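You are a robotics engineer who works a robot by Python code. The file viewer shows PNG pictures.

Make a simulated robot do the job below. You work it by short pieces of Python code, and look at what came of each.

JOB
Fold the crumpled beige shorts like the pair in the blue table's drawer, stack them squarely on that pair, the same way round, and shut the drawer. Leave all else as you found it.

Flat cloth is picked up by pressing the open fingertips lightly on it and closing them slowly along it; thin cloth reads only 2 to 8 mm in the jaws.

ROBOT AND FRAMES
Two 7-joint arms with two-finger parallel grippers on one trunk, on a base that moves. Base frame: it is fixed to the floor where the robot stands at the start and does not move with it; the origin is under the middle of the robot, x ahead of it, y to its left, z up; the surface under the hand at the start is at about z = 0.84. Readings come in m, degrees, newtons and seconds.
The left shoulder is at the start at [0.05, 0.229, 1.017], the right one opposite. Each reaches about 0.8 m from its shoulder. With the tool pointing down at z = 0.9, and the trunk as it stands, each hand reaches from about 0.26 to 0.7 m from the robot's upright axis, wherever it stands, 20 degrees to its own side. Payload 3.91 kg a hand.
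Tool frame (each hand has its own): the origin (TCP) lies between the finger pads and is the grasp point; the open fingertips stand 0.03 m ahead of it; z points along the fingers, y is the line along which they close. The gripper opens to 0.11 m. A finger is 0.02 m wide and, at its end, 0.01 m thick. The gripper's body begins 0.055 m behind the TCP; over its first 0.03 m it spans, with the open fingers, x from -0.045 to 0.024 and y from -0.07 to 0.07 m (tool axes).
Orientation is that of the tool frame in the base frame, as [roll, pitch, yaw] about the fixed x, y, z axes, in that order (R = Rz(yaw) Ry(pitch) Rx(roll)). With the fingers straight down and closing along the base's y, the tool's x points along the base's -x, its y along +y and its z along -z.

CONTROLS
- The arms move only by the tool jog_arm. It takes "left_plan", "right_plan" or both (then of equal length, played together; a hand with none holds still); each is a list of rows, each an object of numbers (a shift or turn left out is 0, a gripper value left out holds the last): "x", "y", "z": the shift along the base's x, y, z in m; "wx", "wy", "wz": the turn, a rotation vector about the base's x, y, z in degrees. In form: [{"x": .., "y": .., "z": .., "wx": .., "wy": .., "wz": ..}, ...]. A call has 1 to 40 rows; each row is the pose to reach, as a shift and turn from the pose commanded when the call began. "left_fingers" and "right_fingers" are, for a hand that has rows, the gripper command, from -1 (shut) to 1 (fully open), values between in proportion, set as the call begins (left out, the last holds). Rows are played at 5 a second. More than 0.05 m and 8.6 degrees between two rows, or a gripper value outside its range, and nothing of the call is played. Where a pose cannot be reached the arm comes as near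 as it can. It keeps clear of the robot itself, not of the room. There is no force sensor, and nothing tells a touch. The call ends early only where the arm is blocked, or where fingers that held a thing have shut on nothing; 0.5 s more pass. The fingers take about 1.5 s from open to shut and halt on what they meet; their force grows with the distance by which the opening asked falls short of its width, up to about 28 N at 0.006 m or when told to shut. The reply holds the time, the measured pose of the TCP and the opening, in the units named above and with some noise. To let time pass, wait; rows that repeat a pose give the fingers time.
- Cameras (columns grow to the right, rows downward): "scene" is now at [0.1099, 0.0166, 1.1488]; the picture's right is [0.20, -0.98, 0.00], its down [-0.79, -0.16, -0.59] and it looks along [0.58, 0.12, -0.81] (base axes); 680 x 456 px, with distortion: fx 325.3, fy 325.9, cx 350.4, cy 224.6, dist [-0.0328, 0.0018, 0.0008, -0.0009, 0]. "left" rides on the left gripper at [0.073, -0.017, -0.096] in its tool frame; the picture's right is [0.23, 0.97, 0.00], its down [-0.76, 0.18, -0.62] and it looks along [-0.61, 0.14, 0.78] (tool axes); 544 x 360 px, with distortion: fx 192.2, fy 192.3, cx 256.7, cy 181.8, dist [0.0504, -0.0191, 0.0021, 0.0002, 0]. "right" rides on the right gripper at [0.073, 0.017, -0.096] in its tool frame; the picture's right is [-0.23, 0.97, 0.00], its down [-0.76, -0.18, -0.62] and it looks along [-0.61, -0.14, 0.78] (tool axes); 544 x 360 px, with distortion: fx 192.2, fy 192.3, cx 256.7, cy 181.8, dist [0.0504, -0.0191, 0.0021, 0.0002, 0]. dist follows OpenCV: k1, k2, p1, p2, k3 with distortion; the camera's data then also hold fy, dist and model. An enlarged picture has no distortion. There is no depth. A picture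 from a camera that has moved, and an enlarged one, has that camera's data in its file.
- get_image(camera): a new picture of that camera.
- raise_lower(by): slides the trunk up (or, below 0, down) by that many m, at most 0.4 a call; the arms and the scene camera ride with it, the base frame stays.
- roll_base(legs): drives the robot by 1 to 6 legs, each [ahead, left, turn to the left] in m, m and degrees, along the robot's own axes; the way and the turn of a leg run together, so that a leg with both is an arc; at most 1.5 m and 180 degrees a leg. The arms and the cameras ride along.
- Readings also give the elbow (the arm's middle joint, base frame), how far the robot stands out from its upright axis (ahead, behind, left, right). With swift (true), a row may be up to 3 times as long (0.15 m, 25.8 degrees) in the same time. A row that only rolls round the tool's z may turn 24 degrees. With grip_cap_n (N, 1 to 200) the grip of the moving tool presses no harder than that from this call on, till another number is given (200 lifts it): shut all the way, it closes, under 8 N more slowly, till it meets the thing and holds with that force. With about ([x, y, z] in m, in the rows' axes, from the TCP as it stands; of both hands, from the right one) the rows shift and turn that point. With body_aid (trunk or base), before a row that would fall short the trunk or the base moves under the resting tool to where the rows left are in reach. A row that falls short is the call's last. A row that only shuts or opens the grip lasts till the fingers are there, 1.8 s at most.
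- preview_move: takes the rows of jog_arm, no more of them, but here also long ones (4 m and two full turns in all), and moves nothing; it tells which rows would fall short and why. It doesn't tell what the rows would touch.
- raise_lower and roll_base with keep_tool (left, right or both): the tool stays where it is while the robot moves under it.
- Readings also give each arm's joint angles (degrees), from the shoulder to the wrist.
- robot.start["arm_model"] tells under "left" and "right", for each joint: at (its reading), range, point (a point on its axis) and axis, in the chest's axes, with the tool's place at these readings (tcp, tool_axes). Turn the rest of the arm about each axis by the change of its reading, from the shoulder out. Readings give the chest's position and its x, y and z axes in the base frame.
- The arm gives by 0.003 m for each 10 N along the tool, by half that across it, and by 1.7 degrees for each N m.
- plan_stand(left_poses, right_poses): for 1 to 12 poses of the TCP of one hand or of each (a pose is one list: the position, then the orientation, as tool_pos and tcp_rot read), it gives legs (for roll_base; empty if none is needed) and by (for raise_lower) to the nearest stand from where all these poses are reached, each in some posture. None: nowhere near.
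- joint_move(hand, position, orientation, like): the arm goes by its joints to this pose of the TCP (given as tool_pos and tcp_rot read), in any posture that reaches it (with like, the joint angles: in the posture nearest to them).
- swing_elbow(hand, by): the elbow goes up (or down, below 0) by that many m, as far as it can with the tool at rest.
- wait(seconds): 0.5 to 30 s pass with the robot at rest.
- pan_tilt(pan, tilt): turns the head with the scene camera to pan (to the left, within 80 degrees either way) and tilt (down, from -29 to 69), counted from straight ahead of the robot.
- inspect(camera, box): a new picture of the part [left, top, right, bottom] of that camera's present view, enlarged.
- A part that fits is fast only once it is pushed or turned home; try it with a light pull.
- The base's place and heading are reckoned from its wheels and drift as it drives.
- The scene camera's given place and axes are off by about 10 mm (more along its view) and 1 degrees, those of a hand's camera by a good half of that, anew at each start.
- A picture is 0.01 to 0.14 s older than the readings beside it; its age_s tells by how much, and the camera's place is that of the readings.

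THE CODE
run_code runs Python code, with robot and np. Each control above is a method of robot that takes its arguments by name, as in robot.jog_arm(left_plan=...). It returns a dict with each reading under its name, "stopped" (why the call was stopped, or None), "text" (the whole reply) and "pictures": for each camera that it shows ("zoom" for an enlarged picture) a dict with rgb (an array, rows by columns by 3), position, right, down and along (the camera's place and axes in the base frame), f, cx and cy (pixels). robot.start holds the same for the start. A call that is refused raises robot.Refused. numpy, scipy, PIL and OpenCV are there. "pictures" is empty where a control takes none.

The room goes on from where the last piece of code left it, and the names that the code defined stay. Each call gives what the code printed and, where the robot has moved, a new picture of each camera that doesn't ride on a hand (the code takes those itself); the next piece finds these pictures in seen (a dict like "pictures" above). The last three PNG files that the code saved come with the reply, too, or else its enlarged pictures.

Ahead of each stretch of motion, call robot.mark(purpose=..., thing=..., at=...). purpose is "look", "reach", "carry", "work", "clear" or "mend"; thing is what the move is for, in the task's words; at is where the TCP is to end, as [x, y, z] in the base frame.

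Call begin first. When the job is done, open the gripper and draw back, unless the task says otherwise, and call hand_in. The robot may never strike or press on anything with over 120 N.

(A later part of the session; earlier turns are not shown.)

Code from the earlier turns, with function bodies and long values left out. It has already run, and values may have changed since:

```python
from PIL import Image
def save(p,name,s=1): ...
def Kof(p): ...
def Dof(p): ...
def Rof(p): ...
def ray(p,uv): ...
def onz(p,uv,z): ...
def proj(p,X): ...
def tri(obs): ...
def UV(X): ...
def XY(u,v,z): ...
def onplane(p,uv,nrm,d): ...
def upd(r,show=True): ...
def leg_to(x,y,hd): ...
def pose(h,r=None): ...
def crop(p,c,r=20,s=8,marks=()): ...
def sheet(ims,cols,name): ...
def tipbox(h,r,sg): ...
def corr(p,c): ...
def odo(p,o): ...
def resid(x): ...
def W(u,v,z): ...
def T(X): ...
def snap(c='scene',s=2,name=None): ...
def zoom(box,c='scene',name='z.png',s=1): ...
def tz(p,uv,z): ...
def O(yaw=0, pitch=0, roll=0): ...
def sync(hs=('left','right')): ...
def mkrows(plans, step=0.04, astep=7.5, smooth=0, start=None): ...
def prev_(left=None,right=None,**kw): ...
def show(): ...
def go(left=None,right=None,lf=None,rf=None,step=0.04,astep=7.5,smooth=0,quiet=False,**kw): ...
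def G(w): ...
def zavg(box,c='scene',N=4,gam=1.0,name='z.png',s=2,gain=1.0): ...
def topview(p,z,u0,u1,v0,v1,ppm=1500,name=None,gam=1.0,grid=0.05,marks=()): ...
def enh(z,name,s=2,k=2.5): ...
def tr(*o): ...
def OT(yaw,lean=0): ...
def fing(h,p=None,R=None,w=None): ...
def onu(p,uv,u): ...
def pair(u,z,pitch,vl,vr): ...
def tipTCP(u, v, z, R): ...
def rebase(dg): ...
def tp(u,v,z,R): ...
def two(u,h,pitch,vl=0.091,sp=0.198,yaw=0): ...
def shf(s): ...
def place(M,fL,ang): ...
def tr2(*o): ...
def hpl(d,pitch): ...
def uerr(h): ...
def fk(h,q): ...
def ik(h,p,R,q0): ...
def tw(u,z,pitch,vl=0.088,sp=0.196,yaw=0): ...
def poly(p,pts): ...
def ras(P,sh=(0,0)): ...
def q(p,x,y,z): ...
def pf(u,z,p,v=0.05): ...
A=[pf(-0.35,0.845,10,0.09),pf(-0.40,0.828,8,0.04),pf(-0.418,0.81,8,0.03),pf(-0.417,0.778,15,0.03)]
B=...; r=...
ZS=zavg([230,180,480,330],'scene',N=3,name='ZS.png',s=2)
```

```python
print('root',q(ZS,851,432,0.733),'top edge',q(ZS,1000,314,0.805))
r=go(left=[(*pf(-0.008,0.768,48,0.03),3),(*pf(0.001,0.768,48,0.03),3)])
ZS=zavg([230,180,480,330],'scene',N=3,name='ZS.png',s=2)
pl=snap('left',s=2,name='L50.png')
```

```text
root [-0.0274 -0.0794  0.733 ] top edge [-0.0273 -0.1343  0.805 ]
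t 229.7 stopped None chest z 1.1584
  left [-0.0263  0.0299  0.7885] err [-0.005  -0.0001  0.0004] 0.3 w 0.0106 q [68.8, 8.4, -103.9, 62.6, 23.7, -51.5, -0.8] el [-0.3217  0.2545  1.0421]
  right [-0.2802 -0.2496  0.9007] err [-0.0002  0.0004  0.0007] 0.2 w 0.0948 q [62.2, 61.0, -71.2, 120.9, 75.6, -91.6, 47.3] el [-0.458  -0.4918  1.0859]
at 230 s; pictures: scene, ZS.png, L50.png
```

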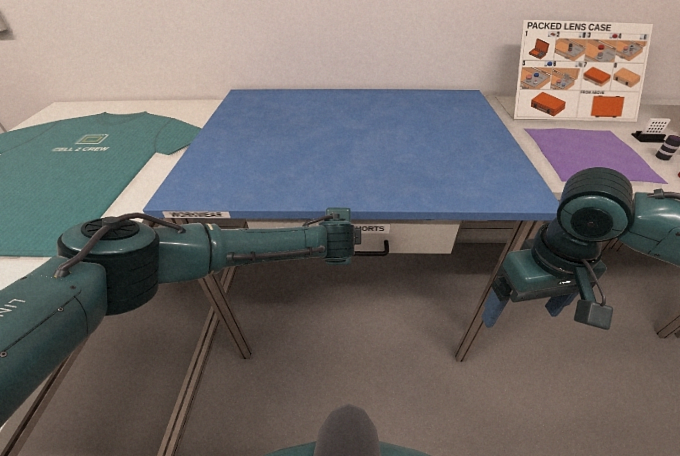

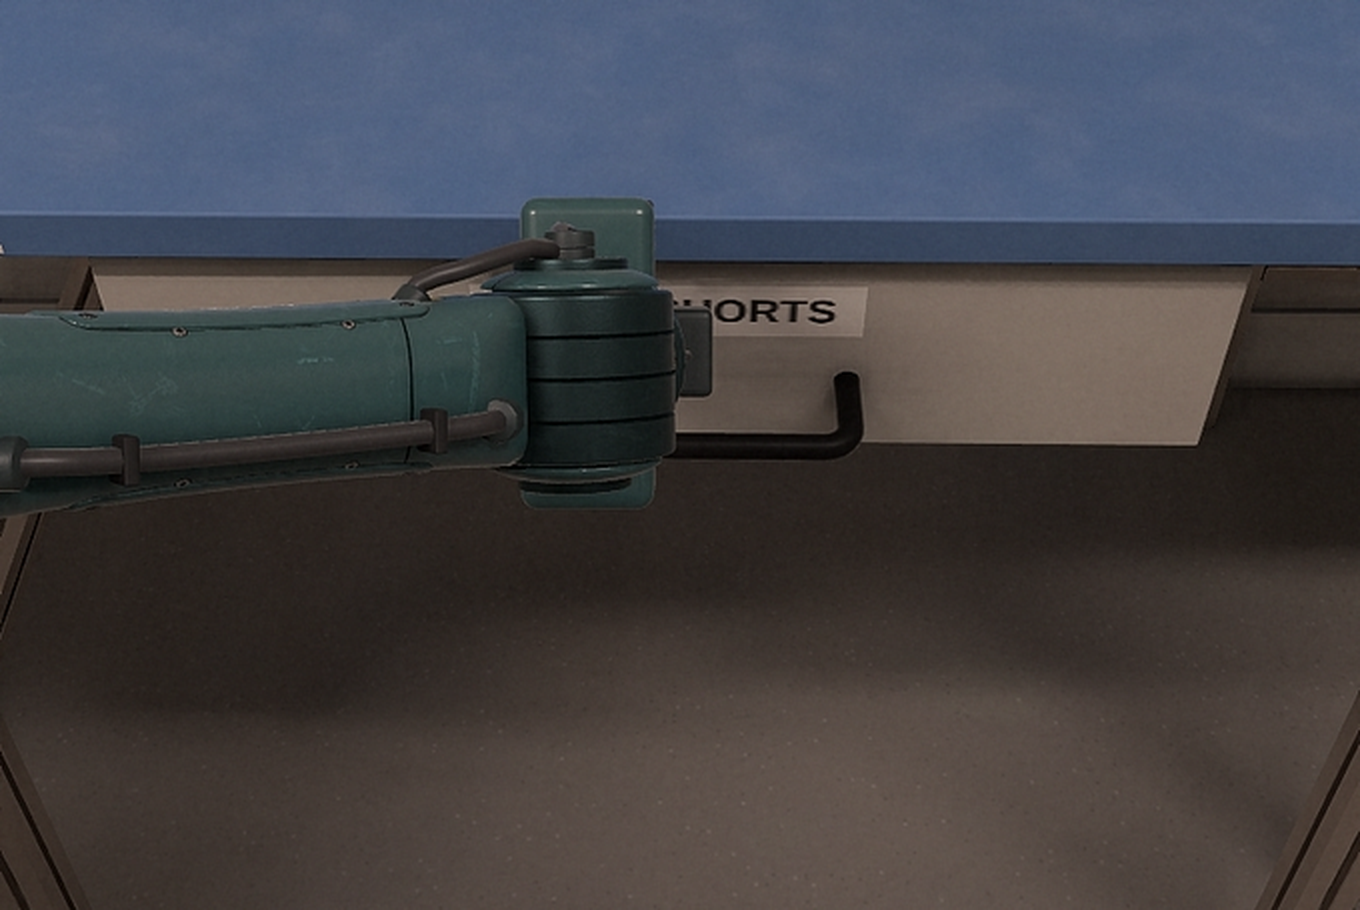

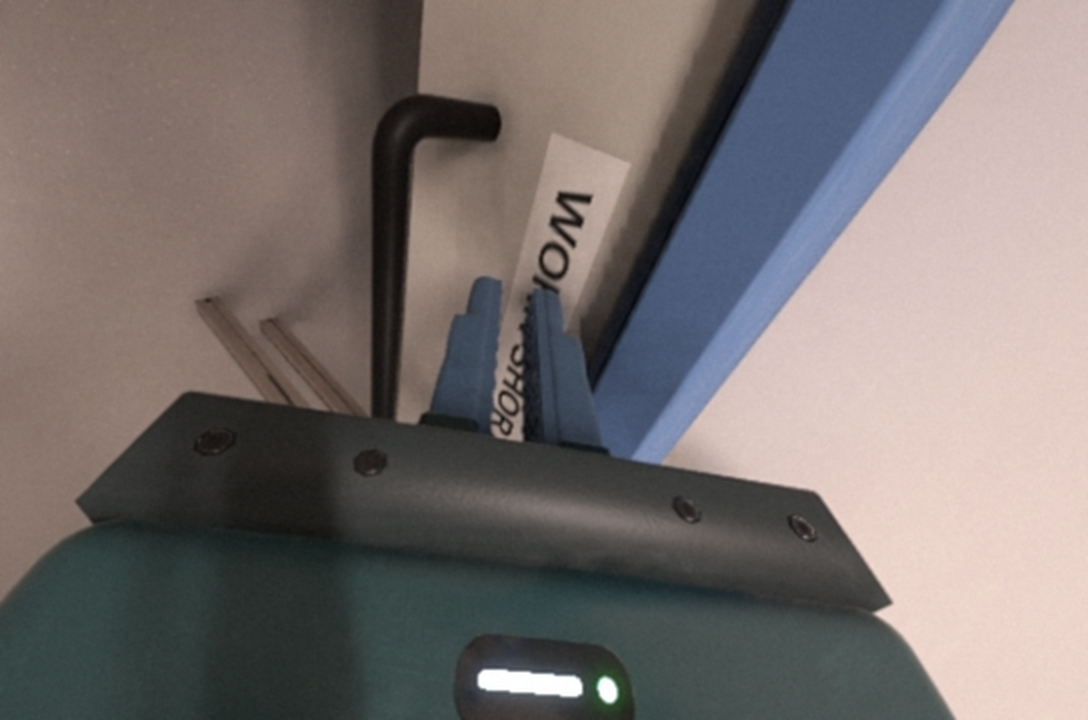

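```python
print('root',q(ZS,847,380,0.733))
endp=pf(-0.25,0.87,25,0.22)
robot.mark(purpose='clear',thing='drawer',at=list(map(float,endp[0])))
r=go(left=[pf(-0.05,0.78,47,0.035)],step=0.03,quiet=True)
r=go(left=[pf(-0.13,0.82,40,0.09),endp],lf=1,step=0.035,smooth=1)
ZS=zavg([230,180,480,330],'scene',N=3,name='ZS.png',s=2)
pS=snap('scene',s=2,name='S70.png')
Image.fromarray(robot.start['pictures']['scene']['rgb']).resize((1360,912)).save('start.png')
```

```text
root [ 0.0038 -0.0795  0.733 ]
t 232.9 stopped None chest z 1.1589
  left [-0.2632  0.2194  0.8973] err [-0.0005 -0.0006  0.0001] 0.4 w 0.11 q [84.7, 62.4, -105.0, 133.3, 49.0, -71.3, -10.1] el [-0.4493  0.4937  1.139 ]
  right [-0.2791 -0.2499  0.9006] err [0.0009 0.0001 0.0006] 0.2 w 0.0948 q [62.2, 61.1, -71.2, 120.9, 75.6, -91.6, 47.3] el [-0.4577 -0.4928  1.0871]
at 233 s; pictures: scene, ZS.png, S70.png, start.png
```

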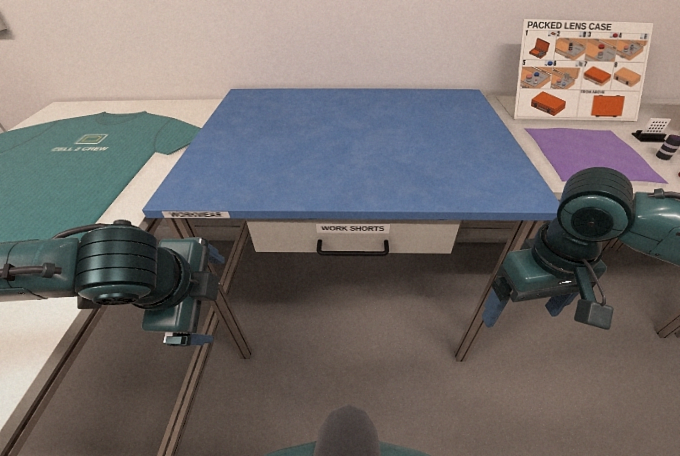

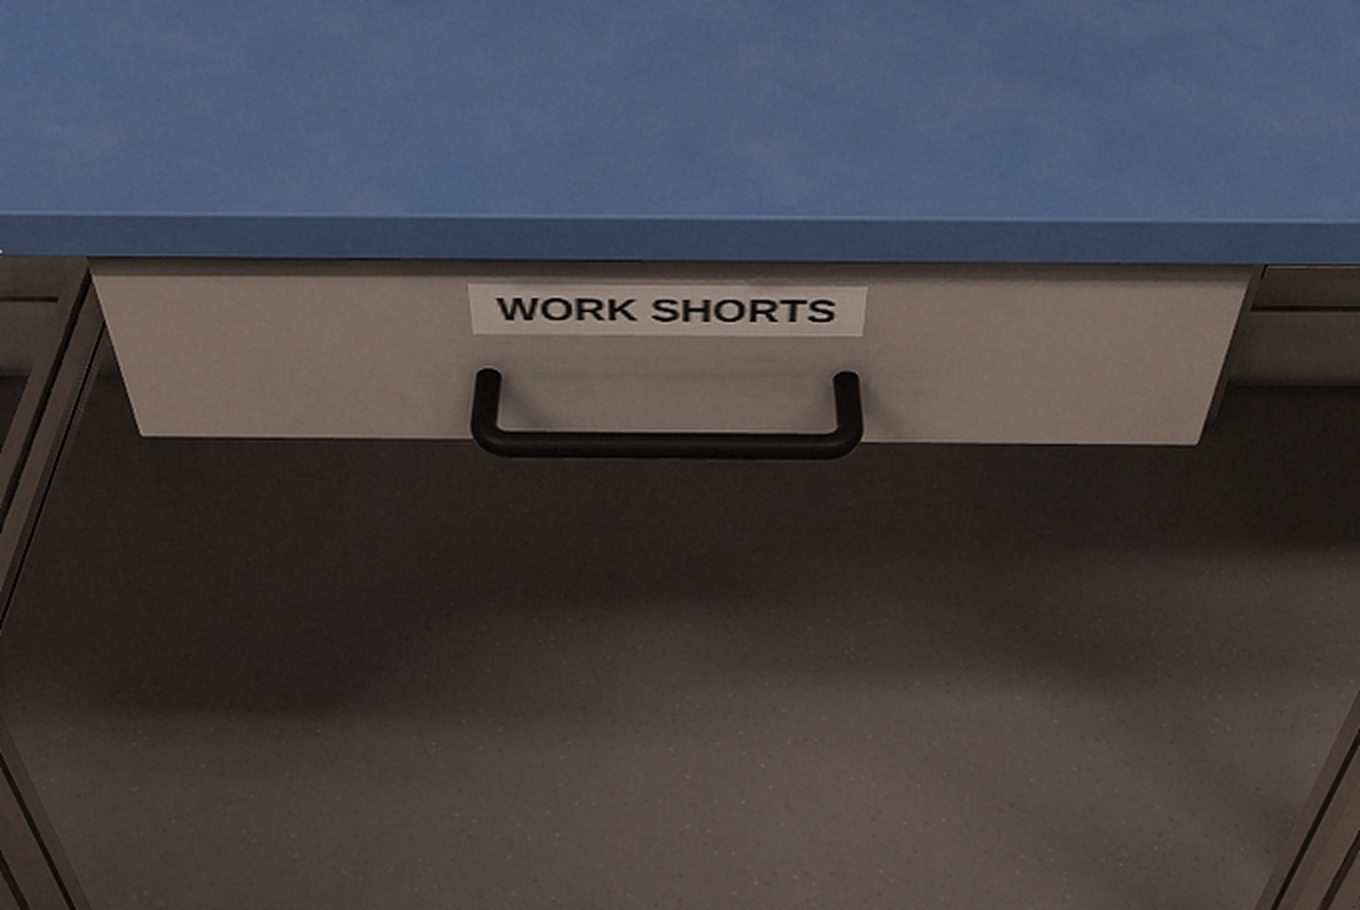

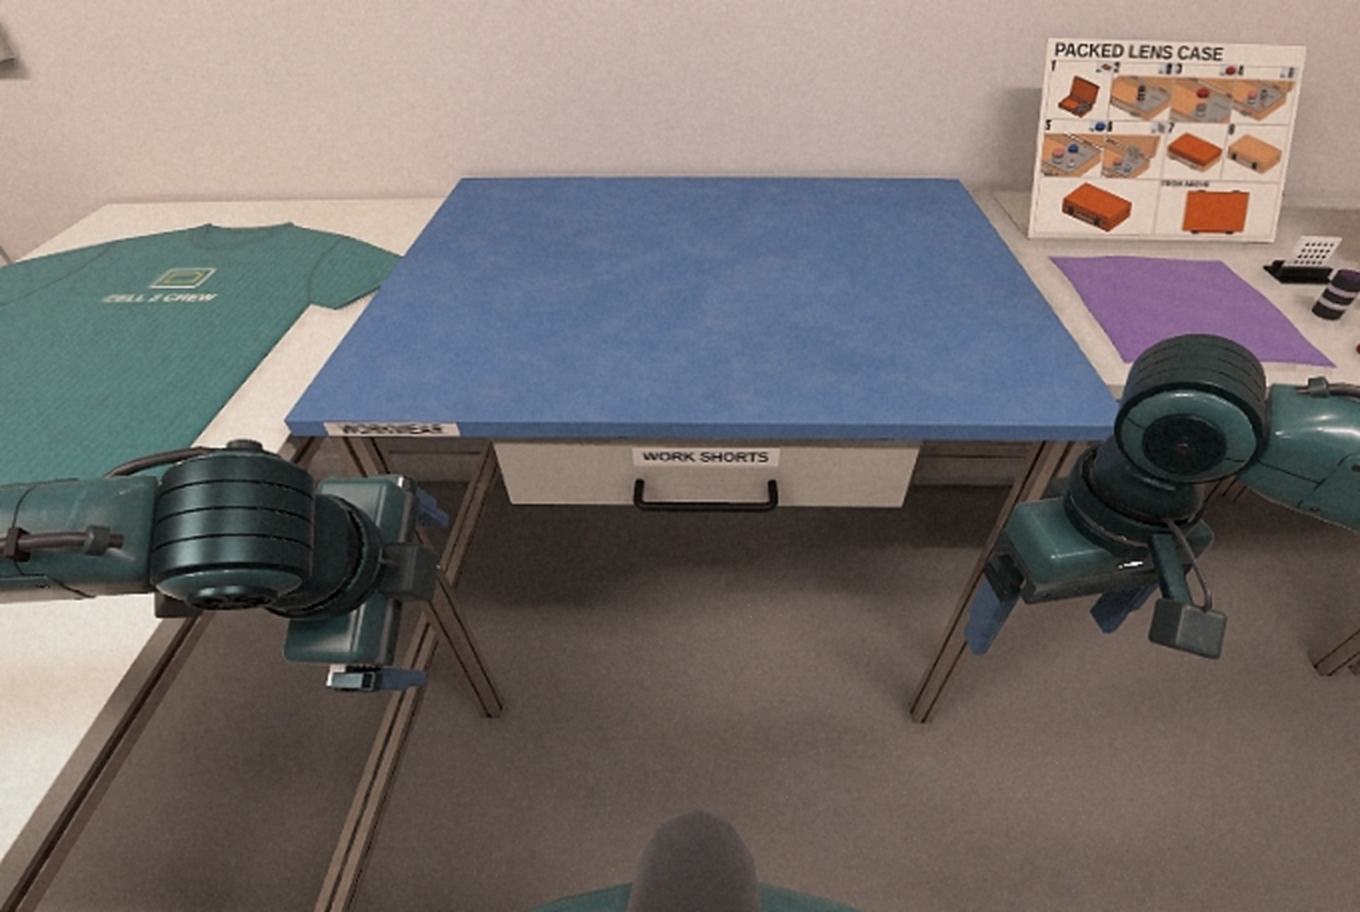

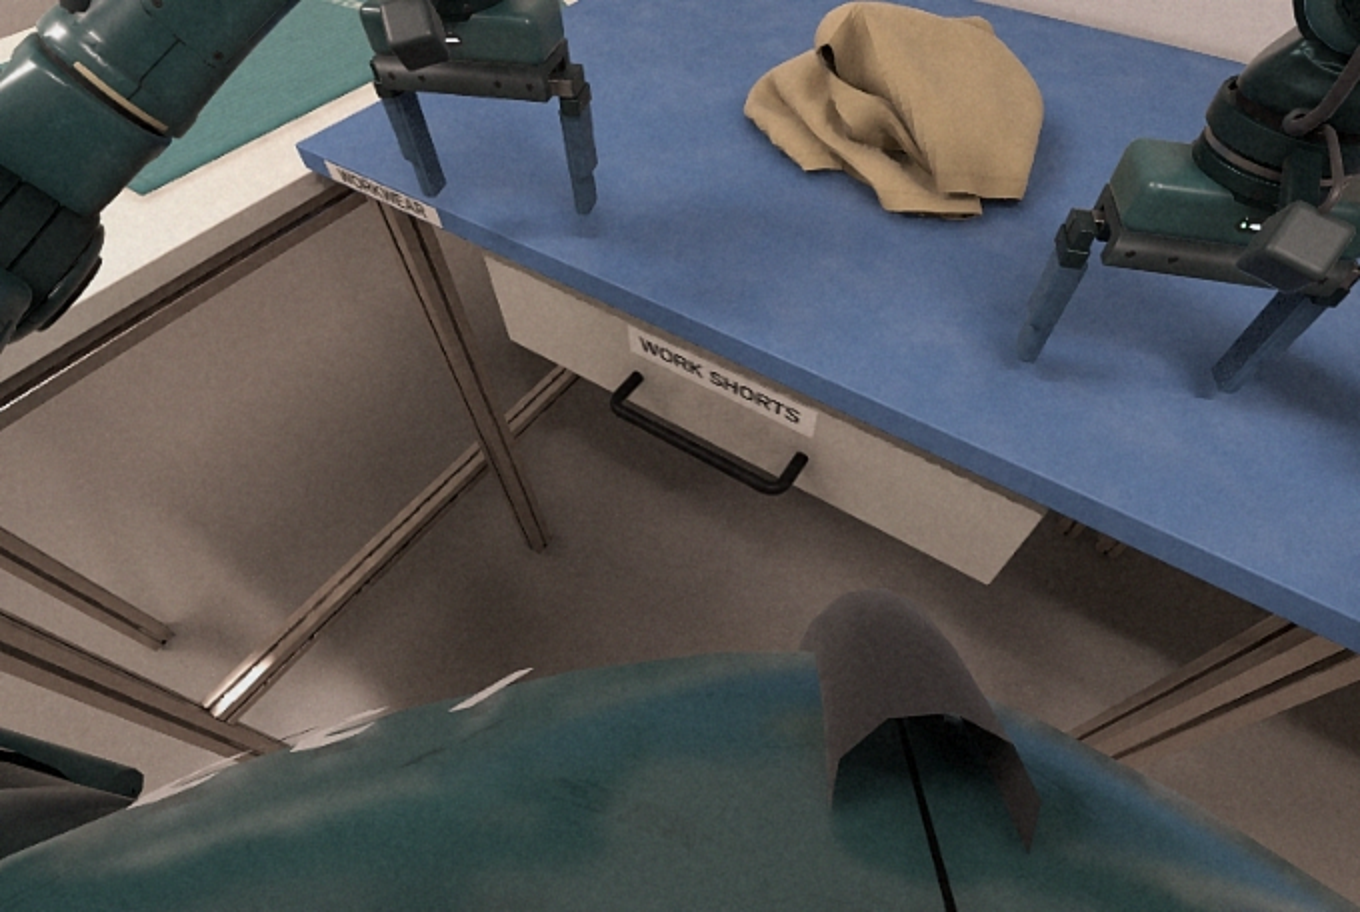

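Request:
hand_in()

```text
Handed in.
```

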